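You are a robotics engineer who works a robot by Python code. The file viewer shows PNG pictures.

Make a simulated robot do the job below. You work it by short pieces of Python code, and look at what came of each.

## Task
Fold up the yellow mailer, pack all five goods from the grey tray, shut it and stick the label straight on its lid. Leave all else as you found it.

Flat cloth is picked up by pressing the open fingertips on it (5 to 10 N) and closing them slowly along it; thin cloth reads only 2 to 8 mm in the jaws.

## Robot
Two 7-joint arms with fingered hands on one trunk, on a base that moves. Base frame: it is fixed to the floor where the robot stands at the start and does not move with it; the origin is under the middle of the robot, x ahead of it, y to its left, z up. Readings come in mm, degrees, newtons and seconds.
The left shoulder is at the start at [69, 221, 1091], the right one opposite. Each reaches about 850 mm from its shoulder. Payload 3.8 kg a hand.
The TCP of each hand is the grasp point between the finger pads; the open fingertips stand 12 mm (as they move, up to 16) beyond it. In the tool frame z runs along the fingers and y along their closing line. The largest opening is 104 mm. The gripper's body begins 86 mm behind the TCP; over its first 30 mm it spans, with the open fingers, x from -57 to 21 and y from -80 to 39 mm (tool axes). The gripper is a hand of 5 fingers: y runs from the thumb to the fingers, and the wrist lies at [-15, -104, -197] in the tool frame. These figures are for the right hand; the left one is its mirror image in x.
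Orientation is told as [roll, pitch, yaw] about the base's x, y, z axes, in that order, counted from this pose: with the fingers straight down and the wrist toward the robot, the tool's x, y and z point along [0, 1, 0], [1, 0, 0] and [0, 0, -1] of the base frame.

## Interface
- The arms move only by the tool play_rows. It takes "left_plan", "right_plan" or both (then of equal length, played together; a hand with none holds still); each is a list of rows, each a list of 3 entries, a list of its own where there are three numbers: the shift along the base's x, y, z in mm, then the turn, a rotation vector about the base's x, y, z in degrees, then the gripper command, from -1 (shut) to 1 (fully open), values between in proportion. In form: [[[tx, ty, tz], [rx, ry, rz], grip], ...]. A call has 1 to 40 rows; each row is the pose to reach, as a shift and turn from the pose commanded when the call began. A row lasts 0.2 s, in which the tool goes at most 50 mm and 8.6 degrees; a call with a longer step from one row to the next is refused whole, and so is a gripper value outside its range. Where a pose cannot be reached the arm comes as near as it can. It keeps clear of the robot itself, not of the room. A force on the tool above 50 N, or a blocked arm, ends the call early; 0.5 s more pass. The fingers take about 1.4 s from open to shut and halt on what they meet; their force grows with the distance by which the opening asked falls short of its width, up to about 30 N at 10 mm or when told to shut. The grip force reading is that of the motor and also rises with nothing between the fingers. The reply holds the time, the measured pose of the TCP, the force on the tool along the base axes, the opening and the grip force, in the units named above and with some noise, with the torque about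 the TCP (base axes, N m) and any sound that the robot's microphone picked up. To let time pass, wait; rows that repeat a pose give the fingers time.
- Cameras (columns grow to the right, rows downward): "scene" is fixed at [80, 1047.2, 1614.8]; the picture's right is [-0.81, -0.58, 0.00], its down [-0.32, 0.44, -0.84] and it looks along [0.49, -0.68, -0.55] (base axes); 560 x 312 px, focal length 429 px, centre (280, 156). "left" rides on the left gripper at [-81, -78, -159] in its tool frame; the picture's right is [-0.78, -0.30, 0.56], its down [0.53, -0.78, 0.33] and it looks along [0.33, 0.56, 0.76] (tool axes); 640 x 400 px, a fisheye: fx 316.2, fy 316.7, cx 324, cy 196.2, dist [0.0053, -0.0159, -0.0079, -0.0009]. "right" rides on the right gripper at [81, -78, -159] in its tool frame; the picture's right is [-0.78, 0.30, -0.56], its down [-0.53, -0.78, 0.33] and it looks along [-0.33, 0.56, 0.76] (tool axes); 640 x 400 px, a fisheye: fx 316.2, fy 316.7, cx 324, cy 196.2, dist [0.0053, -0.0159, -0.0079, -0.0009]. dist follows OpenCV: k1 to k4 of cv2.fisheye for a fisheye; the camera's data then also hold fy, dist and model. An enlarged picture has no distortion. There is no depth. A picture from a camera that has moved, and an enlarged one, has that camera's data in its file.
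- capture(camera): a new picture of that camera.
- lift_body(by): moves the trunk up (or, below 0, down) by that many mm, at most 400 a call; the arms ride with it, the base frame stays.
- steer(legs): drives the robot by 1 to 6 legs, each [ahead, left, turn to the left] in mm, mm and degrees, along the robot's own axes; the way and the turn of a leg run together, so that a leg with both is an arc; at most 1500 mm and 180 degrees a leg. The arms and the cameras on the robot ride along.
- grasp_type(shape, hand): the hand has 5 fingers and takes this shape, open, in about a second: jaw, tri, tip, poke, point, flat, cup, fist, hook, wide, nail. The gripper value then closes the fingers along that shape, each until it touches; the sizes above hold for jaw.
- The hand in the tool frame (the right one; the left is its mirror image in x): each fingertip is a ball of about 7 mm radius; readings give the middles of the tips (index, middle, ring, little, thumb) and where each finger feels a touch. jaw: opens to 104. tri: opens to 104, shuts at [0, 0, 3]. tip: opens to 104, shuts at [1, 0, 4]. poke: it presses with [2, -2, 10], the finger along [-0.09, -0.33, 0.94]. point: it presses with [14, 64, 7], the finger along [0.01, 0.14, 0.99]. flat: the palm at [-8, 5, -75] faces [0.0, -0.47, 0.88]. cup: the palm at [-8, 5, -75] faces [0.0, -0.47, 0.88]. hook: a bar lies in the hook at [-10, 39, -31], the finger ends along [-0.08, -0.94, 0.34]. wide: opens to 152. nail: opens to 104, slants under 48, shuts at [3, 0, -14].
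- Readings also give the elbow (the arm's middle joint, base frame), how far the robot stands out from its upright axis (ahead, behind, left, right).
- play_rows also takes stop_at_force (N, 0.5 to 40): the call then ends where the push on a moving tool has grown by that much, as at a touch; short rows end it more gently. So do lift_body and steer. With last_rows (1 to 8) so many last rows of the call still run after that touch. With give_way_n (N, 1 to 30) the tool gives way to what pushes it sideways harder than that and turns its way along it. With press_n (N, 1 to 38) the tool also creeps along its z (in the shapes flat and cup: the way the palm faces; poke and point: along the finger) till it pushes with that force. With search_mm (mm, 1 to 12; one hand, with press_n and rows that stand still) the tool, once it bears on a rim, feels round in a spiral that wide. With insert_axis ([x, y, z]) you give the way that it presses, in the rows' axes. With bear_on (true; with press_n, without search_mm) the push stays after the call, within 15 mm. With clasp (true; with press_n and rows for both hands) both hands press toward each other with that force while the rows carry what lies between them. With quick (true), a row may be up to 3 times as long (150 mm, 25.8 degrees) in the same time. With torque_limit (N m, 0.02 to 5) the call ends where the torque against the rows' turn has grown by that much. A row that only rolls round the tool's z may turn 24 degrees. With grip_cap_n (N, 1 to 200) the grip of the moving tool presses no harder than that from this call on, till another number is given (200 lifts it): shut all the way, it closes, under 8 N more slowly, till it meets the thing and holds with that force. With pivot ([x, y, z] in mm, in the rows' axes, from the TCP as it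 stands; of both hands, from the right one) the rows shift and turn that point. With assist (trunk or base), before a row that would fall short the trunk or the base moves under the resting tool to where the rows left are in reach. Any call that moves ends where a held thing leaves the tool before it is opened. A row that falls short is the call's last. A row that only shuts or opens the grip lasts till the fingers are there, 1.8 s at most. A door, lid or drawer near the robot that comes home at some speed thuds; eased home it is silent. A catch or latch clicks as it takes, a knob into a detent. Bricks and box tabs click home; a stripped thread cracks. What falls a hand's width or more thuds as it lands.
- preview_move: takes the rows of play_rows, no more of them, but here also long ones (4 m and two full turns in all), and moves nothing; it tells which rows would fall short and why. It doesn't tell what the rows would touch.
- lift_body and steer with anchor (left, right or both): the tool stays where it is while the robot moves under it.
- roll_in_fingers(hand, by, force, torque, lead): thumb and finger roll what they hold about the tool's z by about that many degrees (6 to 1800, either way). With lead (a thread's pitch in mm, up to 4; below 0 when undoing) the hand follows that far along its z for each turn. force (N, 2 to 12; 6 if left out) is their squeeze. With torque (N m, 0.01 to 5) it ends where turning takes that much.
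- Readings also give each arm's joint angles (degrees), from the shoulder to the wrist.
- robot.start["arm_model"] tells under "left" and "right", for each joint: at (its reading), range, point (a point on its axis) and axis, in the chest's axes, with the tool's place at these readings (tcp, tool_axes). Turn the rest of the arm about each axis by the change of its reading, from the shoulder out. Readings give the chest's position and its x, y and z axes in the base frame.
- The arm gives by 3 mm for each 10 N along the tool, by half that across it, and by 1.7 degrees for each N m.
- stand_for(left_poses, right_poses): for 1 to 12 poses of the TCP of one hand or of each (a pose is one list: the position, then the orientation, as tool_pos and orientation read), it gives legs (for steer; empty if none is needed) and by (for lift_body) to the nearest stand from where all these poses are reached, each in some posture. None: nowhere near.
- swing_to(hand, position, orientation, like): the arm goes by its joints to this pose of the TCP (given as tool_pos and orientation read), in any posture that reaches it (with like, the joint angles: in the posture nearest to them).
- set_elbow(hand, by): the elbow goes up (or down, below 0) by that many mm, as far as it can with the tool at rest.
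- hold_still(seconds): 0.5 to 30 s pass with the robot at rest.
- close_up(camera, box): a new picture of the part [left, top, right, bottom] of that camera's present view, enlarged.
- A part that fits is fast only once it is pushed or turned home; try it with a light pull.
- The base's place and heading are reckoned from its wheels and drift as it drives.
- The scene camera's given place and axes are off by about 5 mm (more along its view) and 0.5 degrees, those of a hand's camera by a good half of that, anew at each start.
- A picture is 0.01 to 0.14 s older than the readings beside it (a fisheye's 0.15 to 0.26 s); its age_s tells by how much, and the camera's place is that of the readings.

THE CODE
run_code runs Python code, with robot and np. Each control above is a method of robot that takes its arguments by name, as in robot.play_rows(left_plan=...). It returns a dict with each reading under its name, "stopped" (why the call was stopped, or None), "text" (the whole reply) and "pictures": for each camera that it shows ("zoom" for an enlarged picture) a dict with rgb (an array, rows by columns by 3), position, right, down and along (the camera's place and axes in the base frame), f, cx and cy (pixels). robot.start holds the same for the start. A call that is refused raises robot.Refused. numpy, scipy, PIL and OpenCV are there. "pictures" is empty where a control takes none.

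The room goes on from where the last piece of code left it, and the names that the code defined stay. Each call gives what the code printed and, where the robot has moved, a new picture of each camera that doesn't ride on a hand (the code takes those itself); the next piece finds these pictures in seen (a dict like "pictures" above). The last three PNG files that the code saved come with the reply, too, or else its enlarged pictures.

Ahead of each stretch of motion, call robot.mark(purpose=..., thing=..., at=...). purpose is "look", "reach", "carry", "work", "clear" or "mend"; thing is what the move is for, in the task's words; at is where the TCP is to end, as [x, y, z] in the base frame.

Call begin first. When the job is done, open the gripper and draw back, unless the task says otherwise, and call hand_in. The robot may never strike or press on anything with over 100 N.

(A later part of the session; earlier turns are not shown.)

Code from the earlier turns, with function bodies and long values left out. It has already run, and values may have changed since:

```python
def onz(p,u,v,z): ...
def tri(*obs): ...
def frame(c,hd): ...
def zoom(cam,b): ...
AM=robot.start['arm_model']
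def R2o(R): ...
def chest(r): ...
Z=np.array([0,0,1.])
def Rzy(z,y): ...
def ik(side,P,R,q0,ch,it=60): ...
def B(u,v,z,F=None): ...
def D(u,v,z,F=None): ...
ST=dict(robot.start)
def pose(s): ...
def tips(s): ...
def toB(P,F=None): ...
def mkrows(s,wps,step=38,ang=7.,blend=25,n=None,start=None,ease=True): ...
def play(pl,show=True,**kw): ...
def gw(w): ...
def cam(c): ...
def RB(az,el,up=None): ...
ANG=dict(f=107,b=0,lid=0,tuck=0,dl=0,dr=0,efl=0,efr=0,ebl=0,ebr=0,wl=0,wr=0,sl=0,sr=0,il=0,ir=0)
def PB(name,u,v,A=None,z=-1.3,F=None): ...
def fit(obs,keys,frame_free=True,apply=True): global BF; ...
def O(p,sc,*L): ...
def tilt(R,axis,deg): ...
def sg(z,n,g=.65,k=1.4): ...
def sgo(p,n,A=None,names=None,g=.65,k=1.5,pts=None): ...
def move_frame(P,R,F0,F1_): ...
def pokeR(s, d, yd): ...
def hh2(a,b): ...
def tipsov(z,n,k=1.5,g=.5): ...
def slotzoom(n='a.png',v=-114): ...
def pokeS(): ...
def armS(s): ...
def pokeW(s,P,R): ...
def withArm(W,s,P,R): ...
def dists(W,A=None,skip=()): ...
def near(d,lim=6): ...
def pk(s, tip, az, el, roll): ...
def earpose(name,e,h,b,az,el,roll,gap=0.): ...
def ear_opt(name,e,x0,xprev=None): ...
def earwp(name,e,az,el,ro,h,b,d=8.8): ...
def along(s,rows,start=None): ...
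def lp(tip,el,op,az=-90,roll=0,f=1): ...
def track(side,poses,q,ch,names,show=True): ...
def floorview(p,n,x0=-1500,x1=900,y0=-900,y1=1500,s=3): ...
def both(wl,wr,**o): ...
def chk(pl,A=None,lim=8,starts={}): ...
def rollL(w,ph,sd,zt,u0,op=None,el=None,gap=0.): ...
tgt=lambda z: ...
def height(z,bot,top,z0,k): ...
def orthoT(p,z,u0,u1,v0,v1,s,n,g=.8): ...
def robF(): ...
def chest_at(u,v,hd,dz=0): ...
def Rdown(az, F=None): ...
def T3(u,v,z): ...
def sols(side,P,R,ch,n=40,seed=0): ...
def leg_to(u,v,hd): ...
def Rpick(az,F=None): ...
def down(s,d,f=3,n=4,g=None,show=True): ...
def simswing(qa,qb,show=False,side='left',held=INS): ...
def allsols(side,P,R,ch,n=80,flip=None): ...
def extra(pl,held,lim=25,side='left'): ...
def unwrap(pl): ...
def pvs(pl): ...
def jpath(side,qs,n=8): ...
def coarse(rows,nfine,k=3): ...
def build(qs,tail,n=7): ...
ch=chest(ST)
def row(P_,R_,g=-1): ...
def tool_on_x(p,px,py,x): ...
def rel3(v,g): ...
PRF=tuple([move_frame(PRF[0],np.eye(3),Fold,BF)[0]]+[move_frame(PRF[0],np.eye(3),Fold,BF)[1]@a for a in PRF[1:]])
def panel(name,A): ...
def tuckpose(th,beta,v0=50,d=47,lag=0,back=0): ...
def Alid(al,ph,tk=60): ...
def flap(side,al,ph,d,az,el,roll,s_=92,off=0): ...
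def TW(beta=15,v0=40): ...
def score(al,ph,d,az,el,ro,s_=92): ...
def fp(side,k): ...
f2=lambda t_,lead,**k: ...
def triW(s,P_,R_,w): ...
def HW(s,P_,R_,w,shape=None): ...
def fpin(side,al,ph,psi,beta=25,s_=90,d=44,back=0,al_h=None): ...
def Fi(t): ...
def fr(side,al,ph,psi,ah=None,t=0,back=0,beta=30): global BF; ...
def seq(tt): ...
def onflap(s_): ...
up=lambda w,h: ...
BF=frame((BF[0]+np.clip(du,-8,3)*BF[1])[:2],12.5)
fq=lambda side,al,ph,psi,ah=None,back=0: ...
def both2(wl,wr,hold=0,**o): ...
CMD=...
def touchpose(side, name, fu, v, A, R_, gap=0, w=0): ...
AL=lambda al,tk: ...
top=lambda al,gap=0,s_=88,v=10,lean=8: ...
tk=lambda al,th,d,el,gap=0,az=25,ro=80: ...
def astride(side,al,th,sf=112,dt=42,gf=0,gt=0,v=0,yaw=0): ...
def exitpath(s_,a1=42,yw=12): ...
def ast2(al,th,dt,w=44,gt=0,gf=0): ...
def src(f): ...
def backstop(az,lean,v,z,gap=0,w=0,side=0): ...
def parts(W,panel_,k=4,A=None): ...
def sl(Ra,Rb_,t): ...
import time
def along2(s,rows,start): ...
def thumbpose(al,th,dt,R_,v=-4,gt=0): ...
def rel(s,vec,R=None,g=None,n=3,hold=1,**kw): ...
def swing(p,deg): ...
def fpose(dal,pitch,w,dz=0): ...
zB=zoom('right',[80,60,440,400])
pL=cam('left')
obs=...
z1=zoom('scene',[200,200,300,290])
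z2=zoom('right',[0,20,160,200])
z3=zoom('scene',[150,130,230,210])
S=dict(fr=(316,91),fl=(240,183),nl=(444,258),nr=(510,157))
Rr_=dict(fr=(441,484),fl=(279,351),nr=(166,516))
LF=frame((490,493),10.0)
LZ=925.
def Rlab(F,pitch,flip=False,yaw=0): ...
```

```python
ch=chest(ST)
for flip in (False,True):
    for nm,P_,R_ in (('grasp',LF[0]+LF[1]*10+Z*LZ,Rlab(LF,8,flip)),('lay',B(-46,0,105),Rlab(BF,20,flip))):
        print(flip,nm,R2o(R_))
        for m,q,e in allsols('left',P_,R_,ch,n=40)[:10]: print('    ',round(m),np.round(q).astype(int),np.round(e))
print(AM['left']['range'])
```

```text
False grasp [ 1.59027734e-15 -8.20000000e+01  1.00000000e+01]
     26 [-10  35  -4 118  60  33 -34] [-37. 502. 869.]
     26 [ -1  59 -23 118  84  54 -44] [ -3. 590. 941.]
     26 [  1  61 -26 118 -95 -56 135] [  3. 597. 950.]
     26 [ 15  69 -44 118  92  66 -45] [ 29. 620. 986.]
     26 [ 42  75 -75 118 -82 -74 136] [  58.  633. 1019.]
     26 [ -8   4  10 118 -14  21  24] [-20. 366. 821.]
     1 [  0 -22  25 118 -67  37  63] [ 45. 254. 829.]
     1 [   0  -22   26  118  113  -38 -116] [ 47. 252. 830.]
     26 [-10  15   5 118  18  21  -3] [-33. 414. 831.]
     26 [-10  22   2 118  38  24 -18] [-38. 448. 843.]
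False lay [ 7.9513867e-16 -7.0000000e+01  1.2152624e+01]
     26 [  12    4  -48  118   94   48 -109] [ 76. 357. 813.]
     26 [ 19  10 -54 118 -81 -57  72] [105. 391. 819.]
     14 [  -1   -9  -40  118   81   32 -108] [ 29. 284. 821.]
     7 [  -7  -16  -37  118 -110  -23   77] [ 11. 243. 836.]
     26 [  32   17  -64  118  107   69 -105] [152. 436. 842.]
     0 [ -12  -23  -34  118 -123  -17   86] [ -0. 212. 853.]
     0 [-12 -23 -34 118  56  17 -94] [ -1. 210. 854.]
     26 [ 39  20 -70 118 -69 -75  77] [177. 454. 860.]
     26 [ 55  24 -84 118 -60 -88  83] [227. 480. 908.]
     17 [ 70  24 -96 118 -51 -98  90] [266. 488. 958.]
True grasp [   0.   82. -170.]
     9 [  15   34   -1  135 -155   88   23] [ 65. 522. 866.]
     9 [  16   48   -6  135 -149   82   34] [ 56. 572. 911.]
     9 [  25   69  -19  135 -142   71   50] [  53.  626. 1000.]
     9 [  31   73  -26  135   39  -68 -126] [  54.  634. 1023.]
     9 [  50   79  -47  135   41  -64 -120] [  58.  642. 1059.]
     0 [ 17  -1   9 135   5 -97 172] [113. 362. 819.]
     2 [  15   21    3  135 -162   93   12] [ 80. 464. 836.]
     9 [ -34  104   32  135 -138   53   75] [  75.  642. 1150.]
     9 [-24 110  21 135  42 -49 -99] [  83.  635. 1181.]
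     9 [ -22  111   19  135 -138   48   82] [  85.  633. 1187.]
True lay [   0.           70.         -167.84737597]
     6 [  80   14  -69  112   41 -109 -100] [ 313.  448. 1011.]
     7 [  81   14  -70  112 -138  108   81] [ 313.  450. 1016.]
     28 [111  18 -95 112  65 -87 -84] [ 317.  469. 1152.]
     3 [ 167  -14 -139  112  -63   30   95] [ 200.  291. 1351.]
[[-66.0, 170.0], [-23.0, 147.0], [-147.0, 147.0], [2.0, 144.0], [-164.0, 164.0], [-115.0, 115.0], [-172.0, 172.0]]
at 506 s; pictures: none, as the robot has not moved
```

```python
Rg=Rlab(LF,8); Pg=LF[0]+LF[1]*10+Z*LZ; Ppre=Pg-LF[1]*45+Z*4
q0=np.array(ST['left_joint angles']); PLb,RLb=CMD['left']
WR=HW('right',*pose('right'),80)
Pup=B(85,60,135)
def follow(side,poses,q):
    out=[]
    for P_,R_ in poses:
        q,ep,er,pts=ik(side,P_,R_,q,ch); out.append((q.copy(),ep,er,pts[3]))
    return out
wl=[(PLb+D(5,0,35),RLb),(B(60,110,150),sl(RLb,Rg,.25)),(B(-60,230,150),sl(RLb,Rg,.7)),(Ppre-LF[1]*15+Z*20,Rg),(Ppre,Rg)]
rows=mkrows('left',wl,start=CMD['left'],blend=40); A_=along2('left',rows,CMD['left'])
print(len(rows),pvs(dict(left_plan=rows)))
for (P_,R_,w),(q,ep,er,e) in zip(A_,follow('left',[a[:2] for a in A_],q0)):
    W=HW('left',P_,R_,w); print(toB(P_),np.round(q).astype(int),round(ep),near(dists(W),25),hh2(W,WR)[0])
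qu=follow('left',[(Pup,RLb)],q0)[0][0]; qp=ik('left',Ppre,Rg,[10,65,-40,122,90,62,-45],ch); print(np.round(qu),np.round(qp[0]),qp[1:3])
for P_,R_ in jpath('left',[qu,qp[0]],12):
    W=HW('left',P_,R_,26); print(toB(P_),near(dists(W),25),hh2(W,WR)[0])
```

```text
18 every row is in reach
[92.2 12.4 82.8] [ 94  17 -72  60  97 -66 -49] 0 {'b': (7.7, 'i0'), 'lid': (7.7, 'i0')} 64.4
[ 87.7  31.6 108.8] [ 94  25 -71  70  96 -63 -44] 0 {'b': (24.4, 'th0'), 'lid': (24.4, 'th0')} 68.7
[ 79.1  56.3 122.5] [ 92  34 -69  81  94 -58 -38] 0 {} 71.9
[ 70.2  80.8 134.9] [ 90  42 -68  91  92 -52 -34] 0 {} 81.9
[ 59.2 103.2 144. ] [ 87  50 -66 100  89 -45 -29] 0 {} 85.2
[ 45.4 123.  148.8] [ 84  57 -65 108  85 -38 -23] 0 {} 91.5
[ 29.4 140.6 150. ] [ 80  65 -64 116  77 -30 -14] 0 {} 101.0
[ 12.6 157.4 150. ] [ 75  72 -63 123  64 -22   0] 0 {} 114.0
[ -4.3 174.3 150. ] [ 63  78 -56 129  39 -16  23] 0 {} 129.2
[-21.1 191.1 150. ] [ 38  83 -35 134   1 -14  61] 0 {} 133.1
[-37.5 207.9 149.6] [  8  95 -14 138 -47 -25 113] 0 {} 137.8
[-50.6 224.2 146.3] [ 14 100 -27 141 -60 -38 125] 0 {} 147.7
[-60.  240.1 139.7] [ 14 101 -33 141 -66 -48 129] 0 {} 161.7
[-66.3 255.6 130.4] [ 12  98 -38 140 -72 -57 130] 0 {} 178.2
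[-70.5 270.8 119.2] [ 10  93 -40 138 -77 -64 131] 0 {} 196.3
[-73.9 286.  107. ] [  8  88 -42 134 -81 -70 132] 0 {} 215.2
[-73.6 301.   90. ] [  7  81 -44 129 -86 -75 134] 0 {'PRINTER': (24.3, 'th0')} 236.9
[-63.6 301.6  75.5] [  8  77 -44 125 -88 -73 135] 0 {'PRINTER': (14.2, 'th0')} 246.4
[ 98.  24. -70.  65.  99. -72. -48.] [  2.  75. -38. 126.  91.  71. -45.] (np.float64(0.10471734496602686), np.float64(0.01575573913816302))
[ 99.4  56.2 101. ] {'b': (22.9, 'th0'), 'lid': (22.9, 'th0')} 90.4
[110.1  60.2  73.4] {'b': (10.6, 'th2'), 'lid': (10.6, 'th2'), 'dl': (12.6, 'th2'), 'ebl': (15.4, 'th2'), 'wl': (12.9, 'th2'), 'il': (12.7, 'th2')} 102.5
[116.6  72.1  51.5] {'b': (-0.1, 'th3'), 'lid': (2.3, 'th3'), 'dl': (3.6, 'th3'), 'ebl': (0.3, 'th3'), 'wl': (-2.5, 'th3'), 'il': (2.4, 'th3')} 117.7
[118.2  91.3  34.8] {'b': (2.5, 'th3'), 'lid': (9.5, 'th3'), 'dl': (9.7, 'th3'), 'ebl': (2.7, 'th3'), 'wl': (-0.9, 'th3'), 'il': (5.4, 'th3'), 'TABLE': (16.4, 'th0'), 'PRINTER': (12.4, 'fl1')} 134.6
[114.3 116.6  23.1] {'base': (19.8, 'th1'), 'b': (3.6, 'i3'), 'lid': (3.8, 'i3'), 'dl': (4.9, 'i3'), 'ebl': (6.0, 'i3'), 'wl': (3.3, 'i3'), 'il': (3.7, 'i3'), 'TABLE': (2.2, 'th1'), 'PRINTER': (-23.6, 'wr0')} 153.6
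[104.4 145.9  16.5] {'b': (9.9, 'i3'), 'lid': (17.1, 'i3'), 'dl': (17.3, 'i3'), 'ebl': (9.9, 'i3'), 'wl': (6.0, 'i3'), 'il': (13.4, 'i3'), 'TABLE': (-7.8, 'th1'), 'PRINTER': (-36.0, 'fl1')} 174.2
[ 88.3 177.1  15.1] {'TABLE': (-10.2, 'th2'), 'PRINTER': (-34.5, 'fl1')} 196.0
[ 66.2 208.   18.8] {'TABLE': (-10.4, 'th2'), 'PRINTER': (-19.0, 'cuff')} 218.3
[ 39.  236.9  27.5] {'TABLE': (-6.1, 'th2'), 'PRINTER': (-16.0, 'th3')} 235.1
[  7.5 262.4  40.4] {'TABLE': (2.1, 'th2'), 'PRINTER': (-11.0, 'th2')} 247.2
[-27.  283.9  56.9] {'TABLE': (14.3, 'th2'), 'PRINTER': (-9.4, 'th1')} 250.1
[-63.6 301.6  75.6] {'PRINTER': (14.1, 'th0')} 246.4
at 506 s; pictures: scene
```

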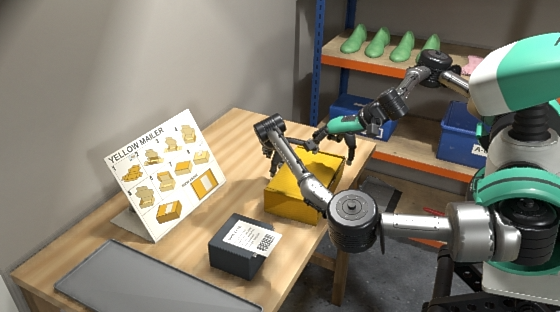

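```python
Rp=tilt(Rdown(65,BF),BF[1],8)
print(np.round(toB(BF[0]+Rp[:,2]*100)-toB(BF[0])))
Pw=B(30,-95,140)
wl=[(PLb+D(5,0,35),RLb,gw(27)),(B(65,110,150),sl(RLb,Rg,.25)),(B(-45,230,145),sl(RLb,Rg,.7)),(Ppre-LF[1]*10+Z*22,Rg,gw(36)),(Ppre,Rg,gw(36))]
wr=[(Pw,Rp,gw(0))]
pl=both2(wl,wr,blend=40,hold=0)
print(len(pl['left_plan']),pvs(pl))
for a,b in zip(along2('left',pl['left_plan'],CMD['left']),along2('right',pl['right_plan'],CMD['right'])):
    Wa,Wb=HW('left',*a),HW('right',*b); print(toB(a[0]),near(dists(Wa),25),toB(b[0]),near(dists(Wb),25),hh2(Wa,Wb))
print(np.linalg.norm(CMD['left'][0]-pose('left')[0]),np.linalg.norm(CMD['right'][0]-pose('right')[0]))
print([ (np.round(x[0]).astype(int).tolist()) for x in follow('right',[(Pw,Rp)],np.array(ST['right_joint angles']))])
```

```text
[  0.  14. -99.]
18 every row is in reach
[92.2 12.4 82.8] {'b': (7.7, 'i0'), 'lid': (7.7, 'i0')} [-60.1 -27.4 131.1] {} (63.4, 'p10', 'm2')
[ 88.7  31.6 108.8] {'b': (24.8, 'th0'), 'lid': (24.8, 'th0')} [-54.6 -31.5 131.6] {} (61.5, 'i3', 'm2')
[ 81.3  56.2 122.5] {} [-49.1 -35.6 132.1] {} (65.9, 'i3', 'i2')
[ 73.7  80.7 134.8] {} [-43.7 -39.7 132.7] {} (77.9, 'i3', 'i2')
[ 64.  103.1 143.7] {} [-38.2 -43.8 133.2] {} (91.9, 'i2', 'i2')
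[ 51.6 122.9 148. ] {} [-32.8 -47.9 133.8] {} (106.8, 'i2', 'i2')
[ 37.  140.5 148.7] {} [-27.3 -52.  134.3] {} (123.5, 'i2', 'i2')
[ 21.6 157.3 148. ] {} [-21.9 -56.1 134.9] {} (142.8, 'i2', 'i2')
[  6.2 174.1 147.3] {} [-16.4 -60.2 135.4] {} (164.8, 'i2', 'i2')
[ -9.2 190.9 146.6] {} [-10.9 -64.3 135.9] {} (188.8, 'i2', 'i2')
[-24.3 207.7 145.6] {} [ -5.5 -68.4 136.5] {} (213.7, 'i2', 'i2')
[-36.9 224.  142.2] {} [ -0.  -72.5 137. ] {} (238.0, 'i1', 'i2')
[-47.  239.9 136.2] {} [  5.4 -76.6 137.6] {} (262.1, 'i1', 'i2')
[-54.8 255.3 128. ] {} [ 10.9 -80.7 138.1] {} (285.8, 'i1', 'i2')
[-61.1 270.5 118.3] {'PRINTER': (21.5, 'th0')} [ 16.4 -84.8 138.6] {} (309.3, 'i0', 'i2')
[-66.7 285.6 107.5] {'PRINTER': (20.0, 'th0')} [ 21.8 -88.9 139.2] {} (333.2, 'i0', 'i2')
[-70.1 300.6  91.7] {'PRINTER': (21.4, 'th0')} [ 27.3 -93.  139.7] {} (357.8, 'i0', 'i2')
[-63.6 301.6  75.5] {'PRINTER': (14.7, 'th0')} [ 30. -95. 140.] {} (362.4, 'i1', 'i2')
1.2815600967984588 3.252794388128169
[[102, 48, -80, 84, 115, -64, -32]]
at 506 s; pictures: scene
```

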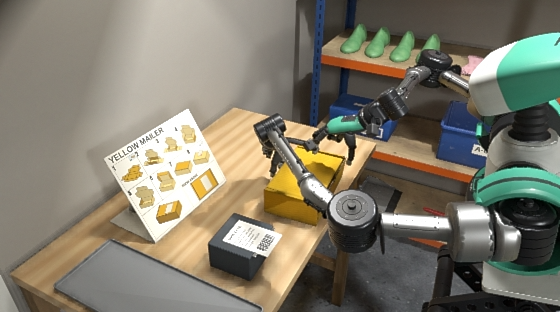

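```python
CMD['right']=pose('right')
wl=[(PLb+D(5,0,35),RLb,gw(27)),(B(65,110,150),sl(RLb,Rg,.25)),(B(-50,230,148),sl(RLb,Rg,.7)),(Ppre-LF[1]*18+Z*25,Rg,gw(36)),(Ppre,Rg,gw(36))]
pl=both2(wl,wr,blend=35,hold=1)
print(len(pl['left_plan']),pvs(pl))
assert 'every row' in pvs(pl)
robot.mark(purpose='reach',thing='label',at=Ppre.tolist())
r=play(pl); CMD['left']=(Ppre,Rg); CMD['right']=(Pw,Rp)
print(Ppre,R2o(Rg))
time.sleep(.3)
pL=cam('left'); tipsov(pL,'a.png',g=.8); pR=cam('right'); sgo(pR,'b.png')
z1=zoom('scene',[200,190,320,290]); tipsov(z1,'c.png',g=.8)
```

```text
19 every row is in reach
t 511.5 stopped: None | left joints allow a turn about the tool's z of: [150.0, -140.0] / right joints allow a turn about the tool's z of: [190.0, -70.0]
  L [457.0, 488.1, 928.7] [-1.6, -81.5, 11.3] F [-0.9, -0.7, 0.4] w 33.6 g 0.1 elb [   7.  629. 1013.] q [3, 76, -38, 126, -88, -72, 135]
  R [629.2, 121.1, 993.3] [3.7, -7.2, 76.8] F [0.2, -0.1, -0.5] w 0.0 g 6.1 elb [ 388. -230. 1111.] q [101, 47, -79, 84, 114, -64, -31]
[455.53172864 486.92231378 929.        ] [ 1.59027734e-15 -8.20000000e+01  1.00000000e+01]
at 512 s; pictures: scene, a.png, b.png, c.png
```

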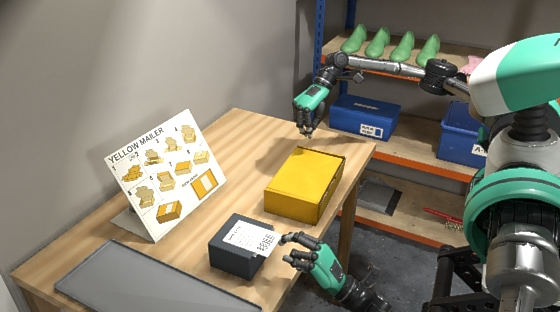

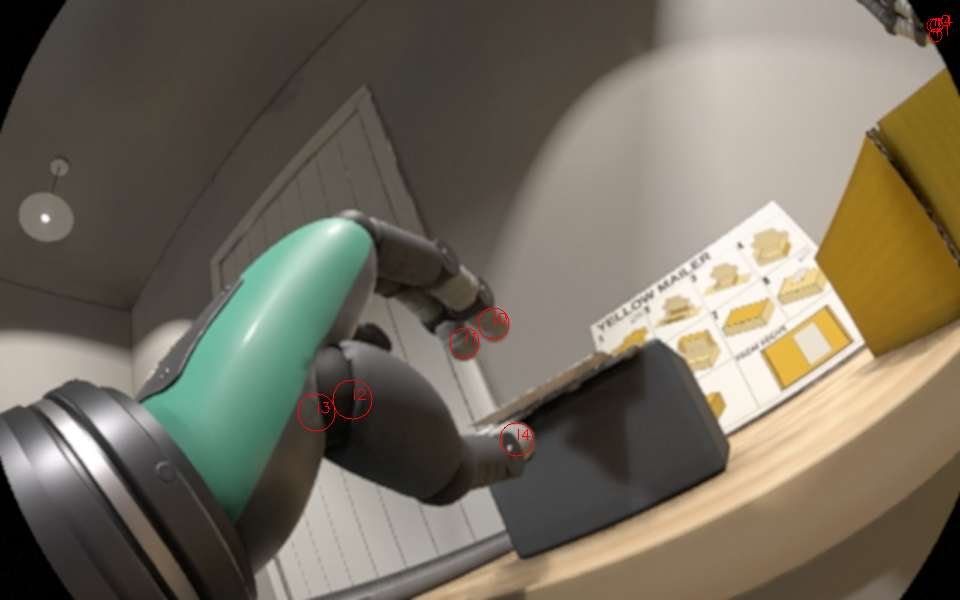

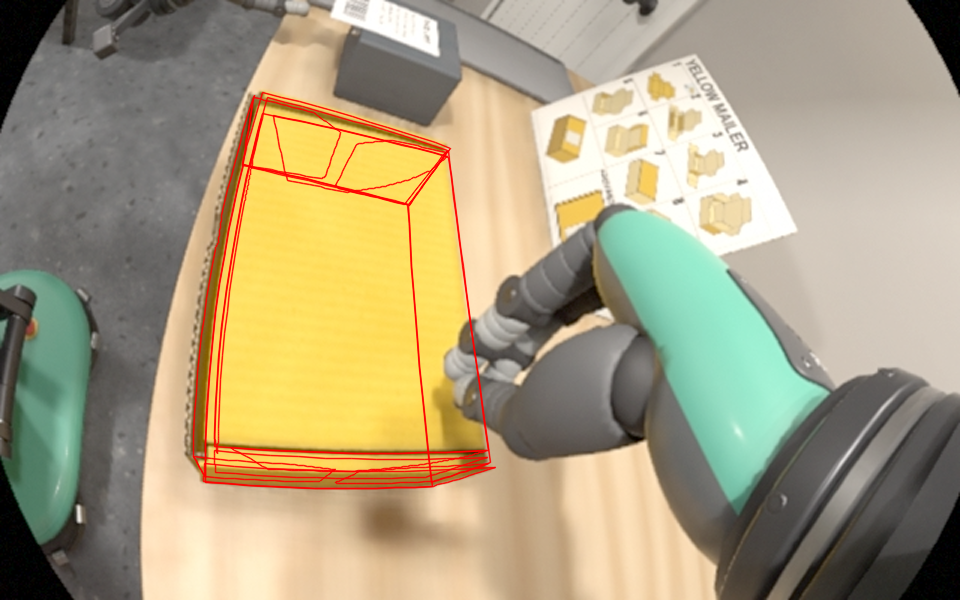

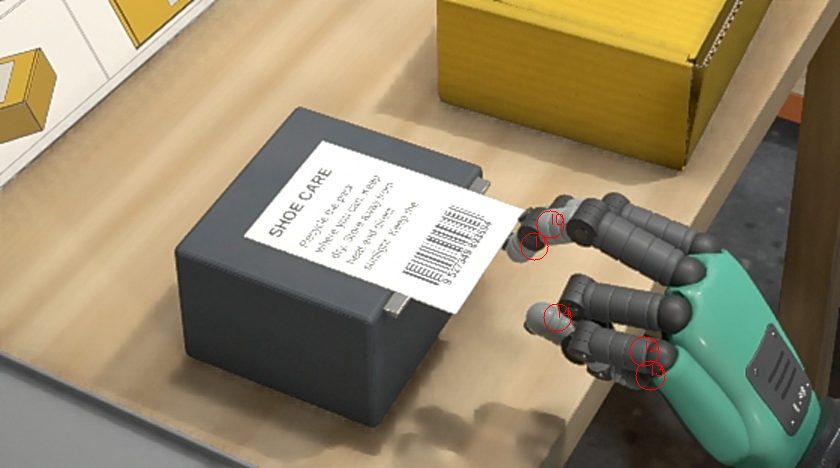

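```python
zA=zoom('left',[280,180,460,330]); sg(zA,'a.png',k=1.5,g=.7)
zB=zoom('right',[180,0,320,90]); sg(zB,'b.png',k=1.3,g=1.2)
```

```text
at 512 s; pictures: a.png, b.png
```

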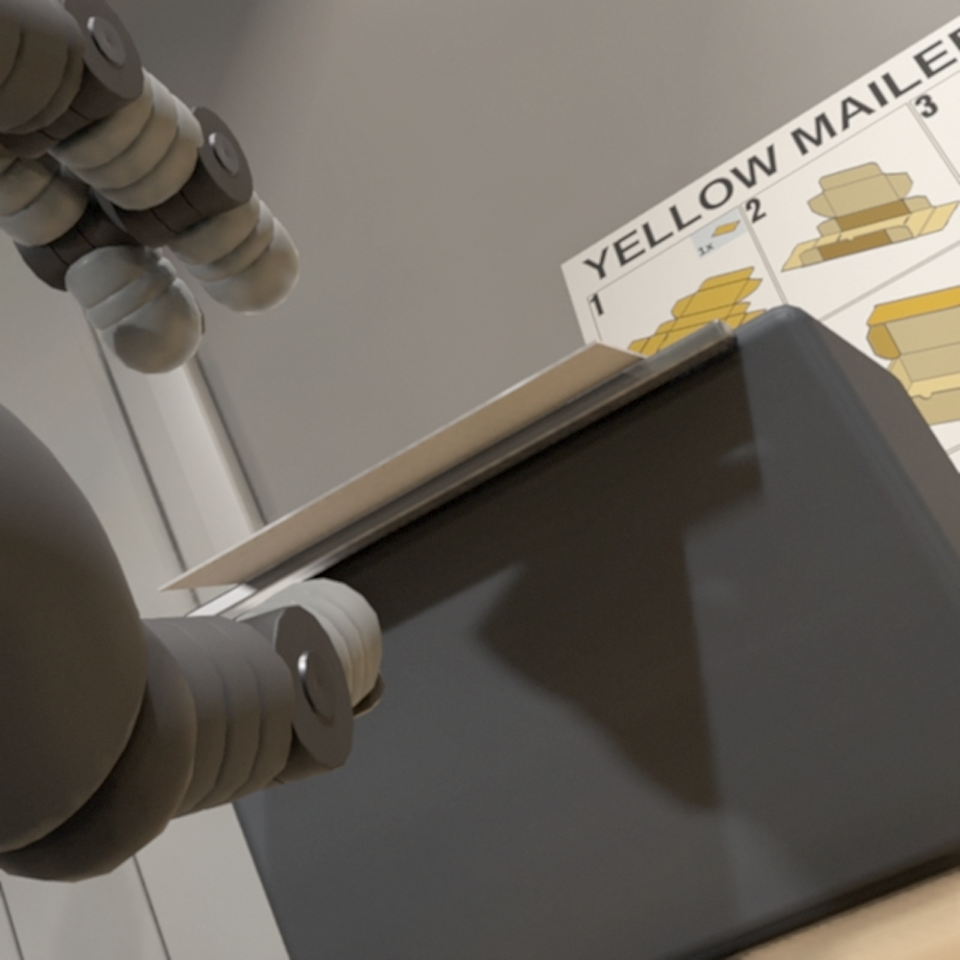

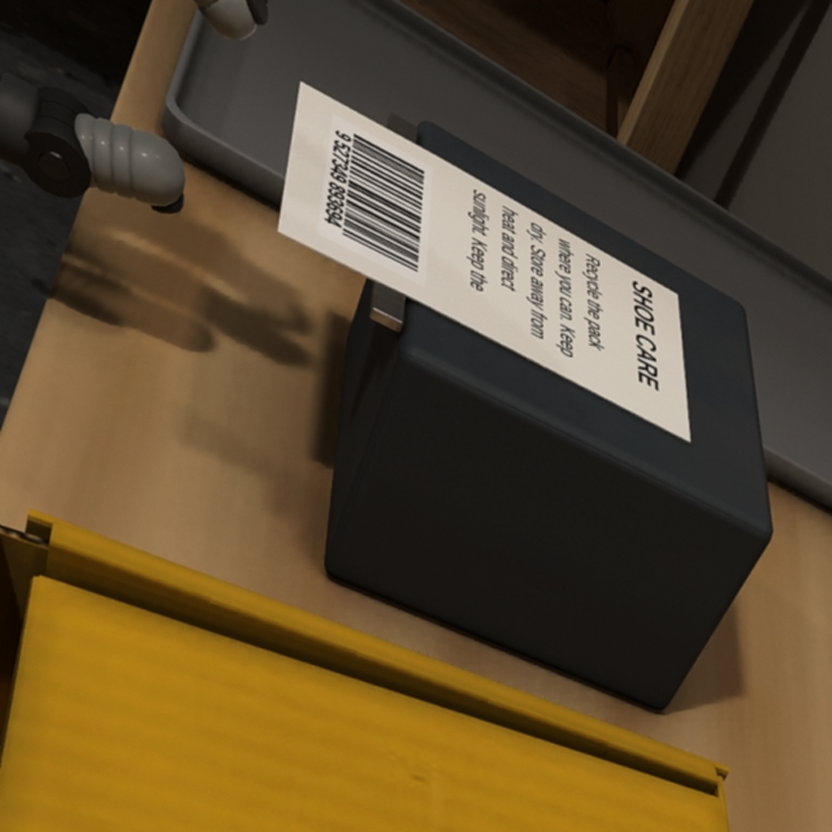

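```python
nl=tri((zA,159/1.5,589/1.5),(zB,301/1.3,82/1.3)); nr=tri((zA,596/1.5,342/1.5),(zB,278/1.3,232/1.3)); bar=tri((zA,722/1.5,321/1.5),(zB,372/1.3,315/1.3))
print(nl,nr,bar,np.linalg.norm(nl[0]-nr[0]))
zl=(nl[0][2]+nr[0][2])/2
Cn={k:onz(zB,u/1.3,v/1.3,zl) for k,(u,v) in dict(nl=(301,82),nr=(278,232),fl=(679,294),fr=(691,442)).items()}
print({k:np.round(v,1).tolist() for k,v in Cn.items()})
ax=(Cn['fl']+Cn['fr']-Cn['nl']-Cn['nr'])/2; print(np.linalg.norm(ax),np.degrees(np.arctan2(ax[1],ax[0])),np.linalg.norm(Cn['nl']-Cn['nr']))
print(tips('left'))
```

```text
(array([476.5851035 , 527.47848709, 924.31438036]), [1.3, 1.3]) (array([489.50497694, 452.95310102, 923.83714986]), [1.0, 1.0]) (array([515.52287375, 444.81406869, 923.13160976]), [0.6, 0.6]) 75.63850903112238
{'nl': [475.5, 530.8, 924.1], 'nr': [489.0, 454.5, 924.1], 'fl': [589.7, 555.6, 924.1], 'fr': [602.9, 478.3, 924.1]}
116.5805552862346 12.047067849312459 77.42344535463631
[[465.71482411 481.27241493 952.799293  ]
 [463.08048904 497.76667067 953.30900508]
 [398.57024998 503.15770586 929.64329579]
 [389.35268883 513.24647889 929.58650492]
 [456.63877568 487.52041424 901.97559921]]
at 512 s; pictures: none, as the robot has not moved
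```

```python
LF=frame((483,490.2),10.0)
off=pose('left')[0]-CMD['left'][0]; print('offset',off)
Rg2=Rlab(LF,3); Pg2=LF[0]+LF[1]*9.0+Z*924.3-off*.7
print(near(dists(HW('left',Pg2,Rg2,20)),25))
rows=mkrows('left',[(Pg2,Rg2,gw(20))],start=CMD['left'],step=12); rows+=[rows[-1]]
print(len(rows),pvs(dict(left_plan=rows)))
robot.mark(purpose='reach',thing='label',at=Pg2.tolist())
r=play(dict(left_plan=rows)); CMD['left']=(Pg2,Rg2)
time.sleep(.3)
zA=zoom('left',[250,160,430,330]); tipsov(zA,'a.png',g=.6)
zB=zoom('right',[180,0,320,90]); sg(zB,'b.png',k=1.3,g=.9)
print([np.round([(t-LF[0])@LF[1],(t-LF[0])@LF[2],t[2]-924],1).tolist() for t in tips('left')])
```

```text
offset [ 1.46827136  1.17768622 -0.3       ]
{'TABLE': (21.4, 'th2'), 'PRINTER': (-10.0, 'th1')}
5 every row is in reach
t 513.1 stopped: None | left joints allow a turn about the tool's z of: [110.0, -200.0]
  L [492.0, 489.4, 925.3] [-0.8, -86.5, 10.8] F [0.3, 0.1, 1.2] w 20.9 g 0.0 elb [ 19. 609. 964.] q [10, 65, -40, 116, -96, -67, 138]
  R [629.2, 121.0, 993.4] [3.7, -7.2, 76.8] F [0.5, -0.1, 0.1] w 0.0 g 6.3 elb [ 388. -230. 1111.] q [101, 47, -79, 84, 114, -64, -31]
[[13.2, -11.1, 16.5], [12.9, 6.9, 17.8], [-48.5, 22.6, -2.3], [-55.0, 34.2, -3.1], [10.1, -3.0, -11.3]]
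at 513 s; pictures: scene, a.png, b.png
```

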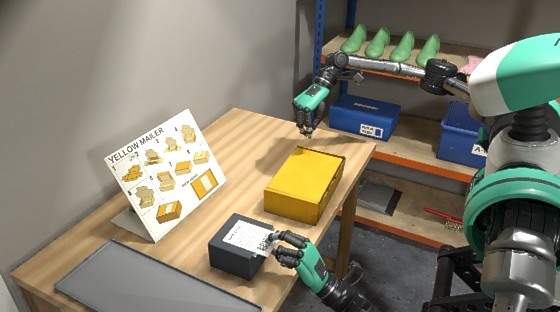

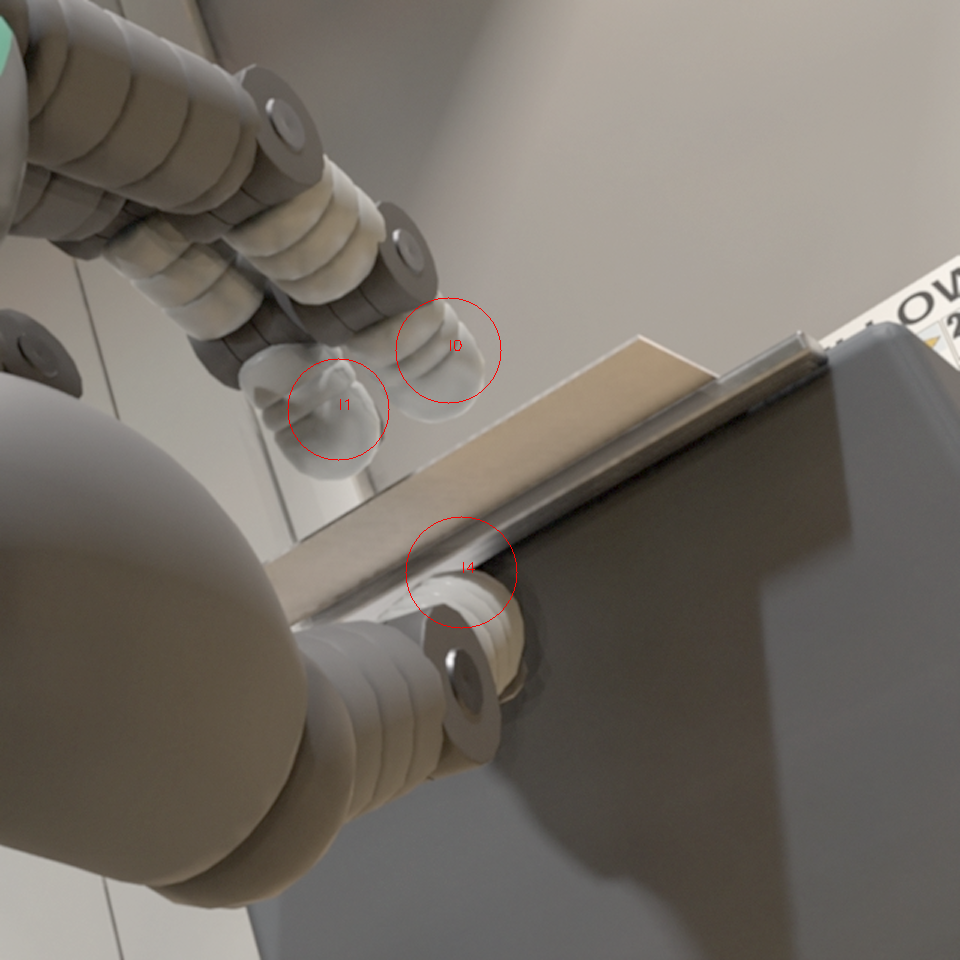

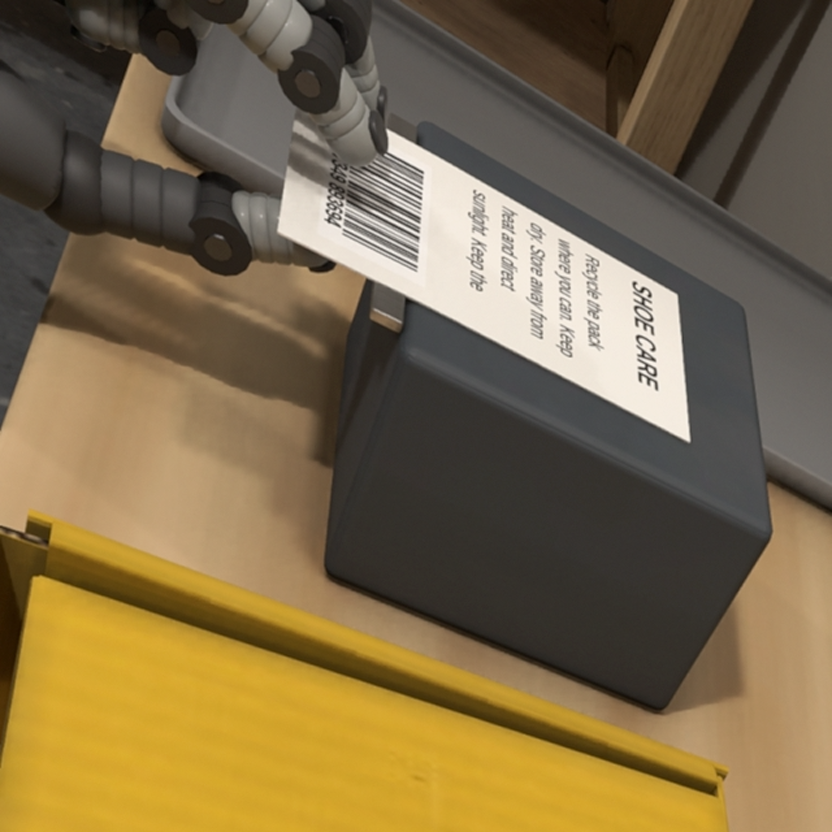

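```python
robot.mark(purpose='work',thing='label (pinch its free end)',at=Pg2.tolist())
r=play(dict(left_plan=[[[0,0,0],[0,0,0],-1]]),grip_cap_n=9)
time.sleep(.3)
zA=zoom('left',[250,160,430,330]); tipsov(zA,'a.png',g=.6)
zB=zoom('right',[180,0,320,90]); sg(zB,'b.png',k=1.3,g=.9)
print([np.round([(t-LF[0])@LF[1],(t-LF[0])@LF[2],t[2]-924],1).tolist() for t in tips('left')]); print(ST['left_fingertips'])
```

```text
t 514.4 stopped: None | left joints allow a turn about the tool's z of: [110.0, -200.0]
  L [491.8, 491.3, 924.5] [-0.4, -86.7, 10.3] F [1.2, -0.1, 1.4] w 0.4 g 8.8 elb [ 19. 609. 964.] q [10, 65, -40, 116, -96, -67, 138]
     left_mean force [0.03, 0.13, 0.75]
     left_touch [[-9.0, 2.0, 4.6], [9.2, 1.2, 4.3], None, None, [0.3, 0.3, 2.5]]
  R [629.6, 120.9, 993.0] [3.7, -7.2, 76.8] F [0.3, -0.1, -0.2] w 0.0 g 6.6 elb [ 388. -230. 1111.] q [101, 47, -79, 84, 114, -64, -31]
     right_mean force [-0.09, 0.1, -0.05]
[[13.3, -9.2, 6.0], [13.7, 8.4, 6.4], [-48.3, 24.7, -3.3], [-54.7, 36.3, -4.1], [10.7, -0.2, -7.4]]
[[-8.7, 5.7, 4.1], [8.9, 6.2, 4.5], [25.0, -7.1, -56.9], [36.6, -8.2, -63.3], [0.3, -7.8, 2.3]]
at 514 s; pictures: scene, a.png, b.png
```

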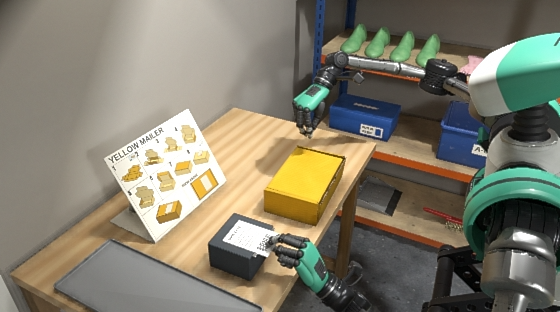

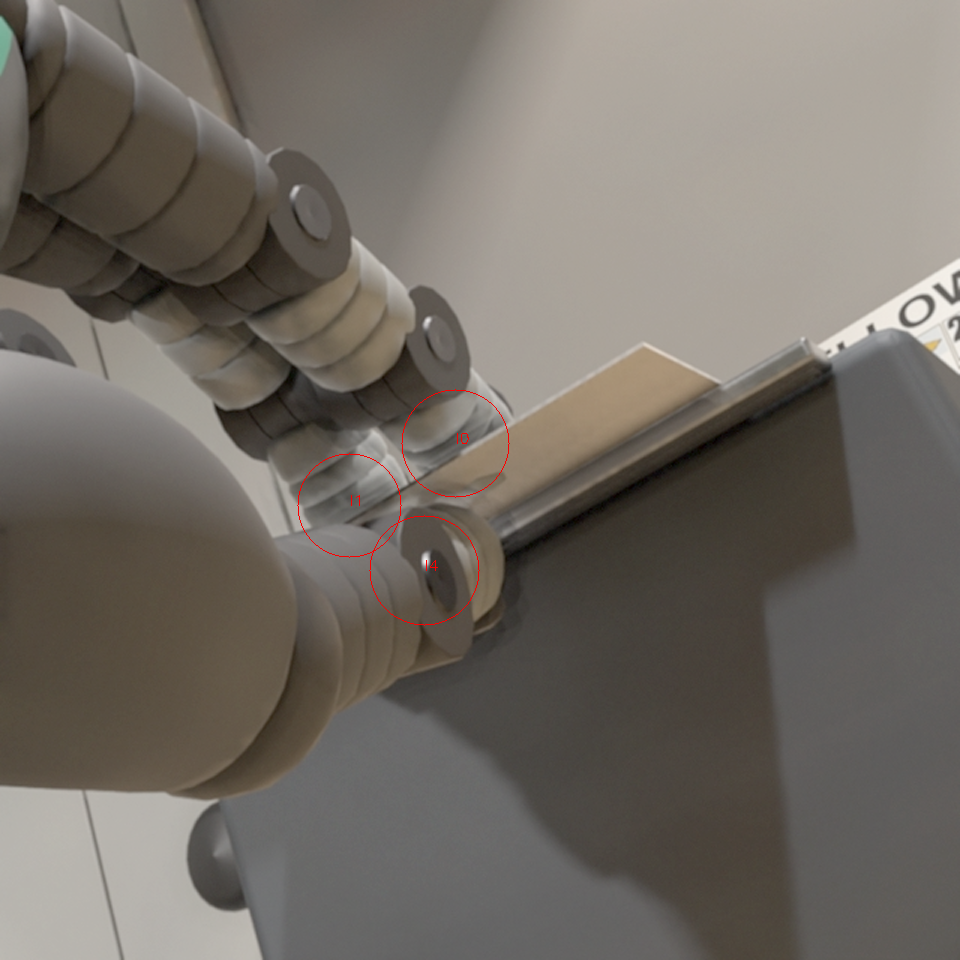

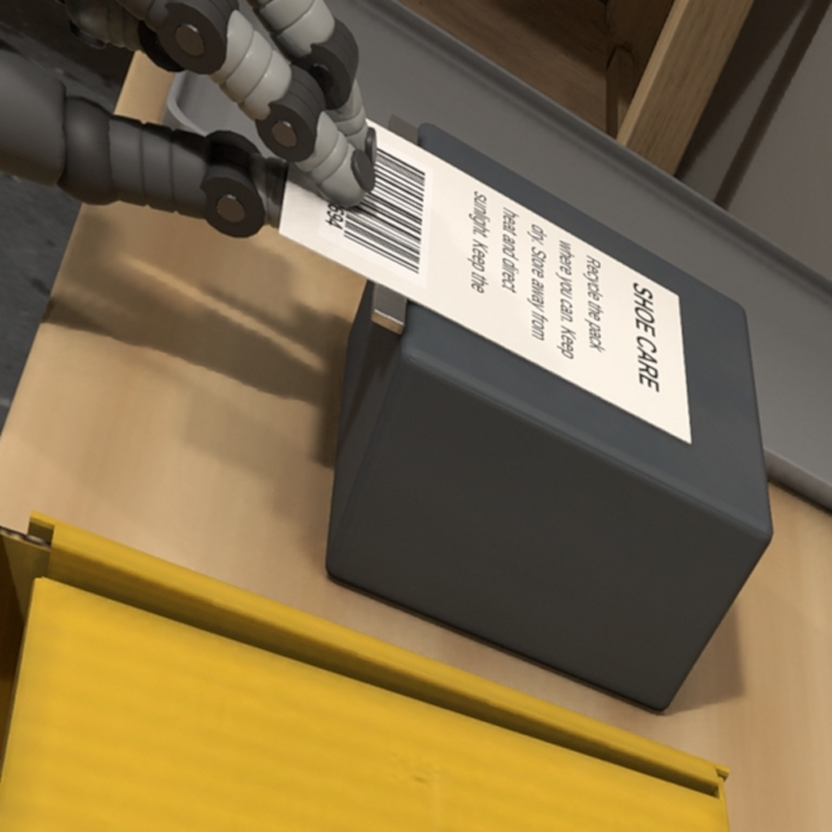

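```python
tg=Pg2-LF[1]*18+Z*35
rows=mkrows('left',[(Pg2-LF[1]*8+Z*8,Rg2),(tg,Rg2)],start=CMD['left'],step=6,blend=5); rows+=[rows[-1]]
robot.mark(purpose='work',thing='label (peel it off the printer)',at=tg.tolist())
r=play(dict(left_plan=rows),stop_at_force=8); CMD['left']=(tg,Rg2) if not r['stopped'] else pose('left')
time.sleep(.3)
zA=zoom('left',[250,130,480,330]); sg(zA,'a.png',g=.6,k=1.3)
zB=zoom('right',[180,0,320,90]); sg(zB,'b.png',k=1.3,g=.9)
z1=zoom('scene',[200,190,320,290]); sg(z1,'c.png',g=.9)
```

```text
t 515.6 stopped: stopped in row 3 (left hand): the force on the tool changed by as much as was asked; the commanded pose now lies on the row's line, as far along as the tool got | left joints allow a turn about the tool's z of: [110.0, -200.0] / stopped in row 3 (left hand): the force on the tool changed by as much as was asked; the commanded pose now lies on the row's line, as far along as the tool got
  L [489.1, 490.5, 928.0] [-0.4, -86.7, 10.3] F [0.0, -0.5, 0.4] w 0.1 g 8.8 elb [ 21. 611. 972.] q [9, 66, -39, 117, -95, -68, 137]
     left_touch [[-9.0, 0.1, 4.2], [9.2, 0.3, 3.7], None, None, [-0.4, -1.0, 1.9]]
  R [629.4, 121.1, 993.2] [3.7, -7.2, 76.8] F [0.2, 0.2, -0.7] w 0.0 g 6.0 elb [ 388. -230. 1111.] q [101, 47, -79, 84, 114, -64, -31]
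at 516 s; pictures: scene, a.png, b.png, c.png
```

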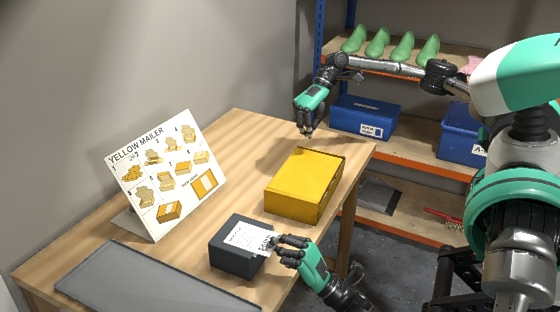

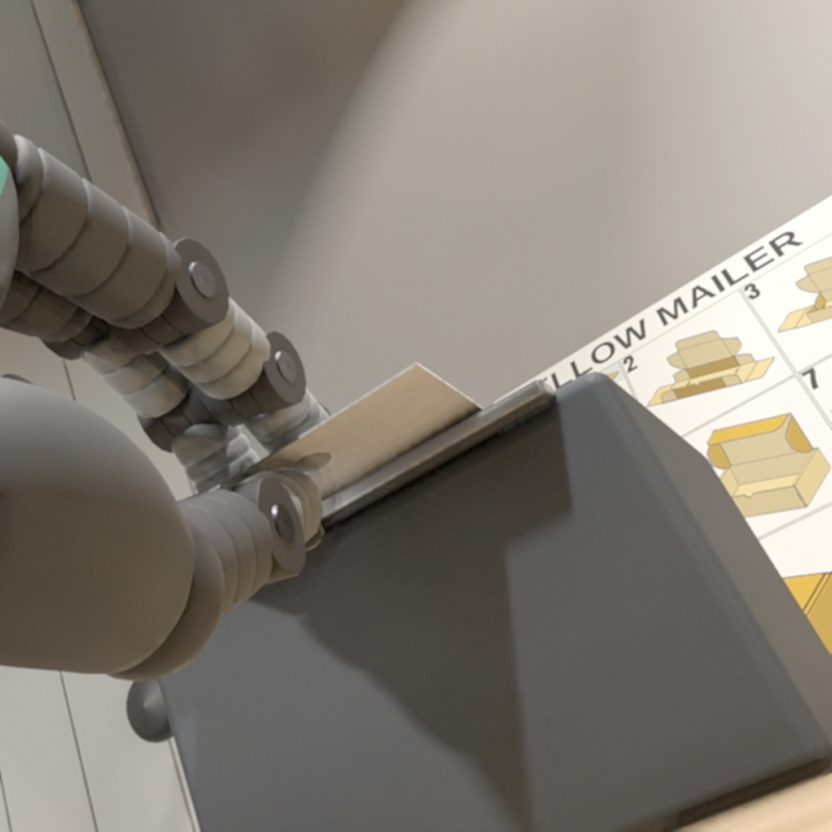

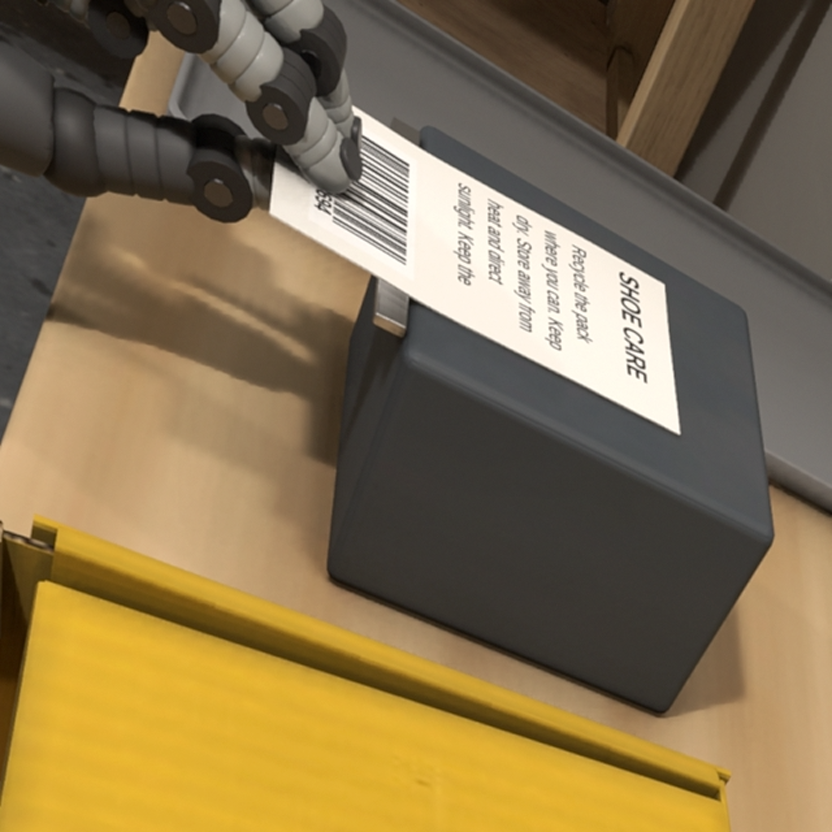

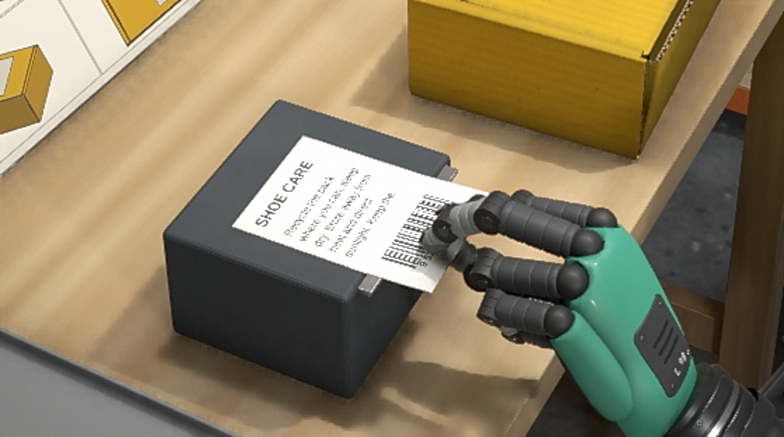

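```python
P_,_=pose('left'); CMD['left']=(P_-off*.3,Rg2)
tg=P_-LF[1]*8-LF[2]*25+Z*62
rows=mkrows('left',[(P_-LF[1]*4+Z*30,Rg2),(tg,Rg2)],start=CMD['left'],step=18,blend=15); rows+=[rows[-1]]
print(len(rows),pvs(dict(left_plan=rows)))
robot.mark(purpose='carry',thing='label',at=tg.tolist())
r=play(dict(left_plan=rows)); CMD['left']=(tg,Rg2)
time.sleep(.3)
zA=zoom('left',[250,130,480,330]); sg(zA,'a.png',g=.6,k=1.3)
z1=zoom('scene',[200,170,320,270]); sg(z1,'c.png',g=.9)
```

```text
6 every row is in reach
t 517.3 stopped: None | left joints allow a turn about the tool's z of: [140.0, -180.0]
  L [482.5, 465.3, 989.1] [-0.7, -86.7, 10.6] F [0.9, -0.9, -0.3] w 0.1 g 8.9 elb [ 20. 619. 990.] q [9, 71, -35, 129, -86, -66, 127]
     left_touch [[-8.1, -0.5, 2.6], [8.2, -0.3, 2.1], None, None, [0.1, -0.8, 3.2]]
  R [629.3, 121.2, 993.3] [3.6, -7.1, 76.8] F [-0.1, 0.1, 0.0] w 0.0 g 6.3 elb [ 388. -230. 1111.] q [101, 47, -79, 84, 114, -64, -31]
at 517 s; pictures: scene, a.png, c.png
```

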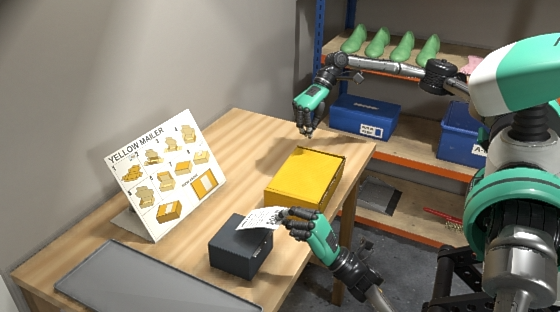

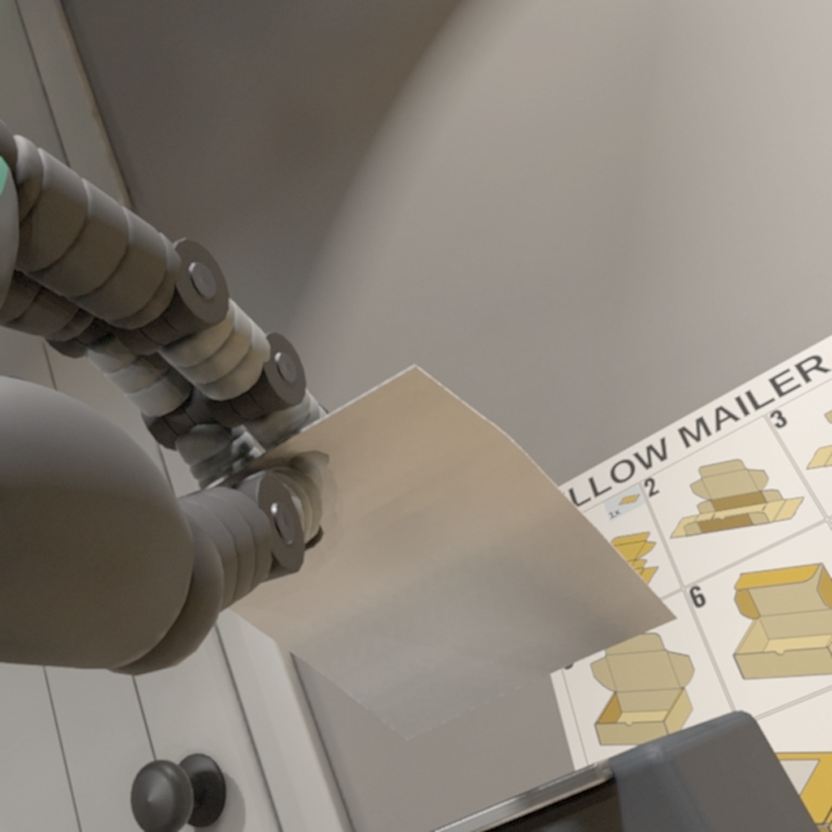

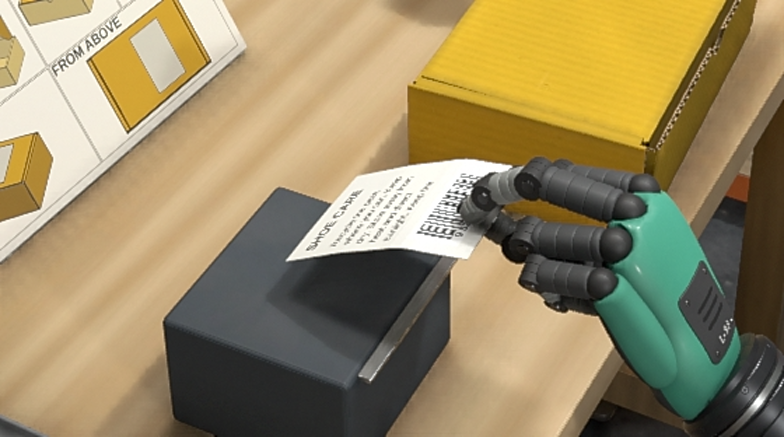

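```python
z1c=dict(z1); z1c['position']=np.array(z1['position'])+[-7.5,-3,0]
P_,R_=pose('left'); Lp={}
for k,a,b in (('fr',(676,619),(358,175)),('fl',(408,739),(287,261)),('b1r',(497,426),(467,159))):
    X,e=tri((zA,a[0]/1.3,a[1]/1.3),(z1c,b[0]/1.4,b[1]/1.4)); Lp[k]=X; print(k,np.round(X,1),e,np.round([(X-P_)@LF[1],(X-P_)@LF[2],X[2]-P_[2]],1))
d=Lp['fl']-Lp['fr']; print(np.linalg.norm(d),np.degrees(np.arctan2(-d[0],d[1])))
print(toB(PB('lid',150,0,z=-2.6)),toB(PB('lid',294,0,z=-2.6)))
```

```text
fr [585.9 443.7 945.6] [0.6, 0.6] [ 98.1 -39.2 -43.5]
fl [573.1 518.2 946. ] [1.0, 1.0] [ 98.4  36.3 -43.1]
b1r [518.9 433.5 983.7] [1.4, 1.4] [ 30.3 -37.6  -5.4]
75.5628303541077 9.749222914431378
[72.6  0.  75. ] [-71.1  -0.   65.7]
at 517 s; pictures: none, as the robot has not moved
```

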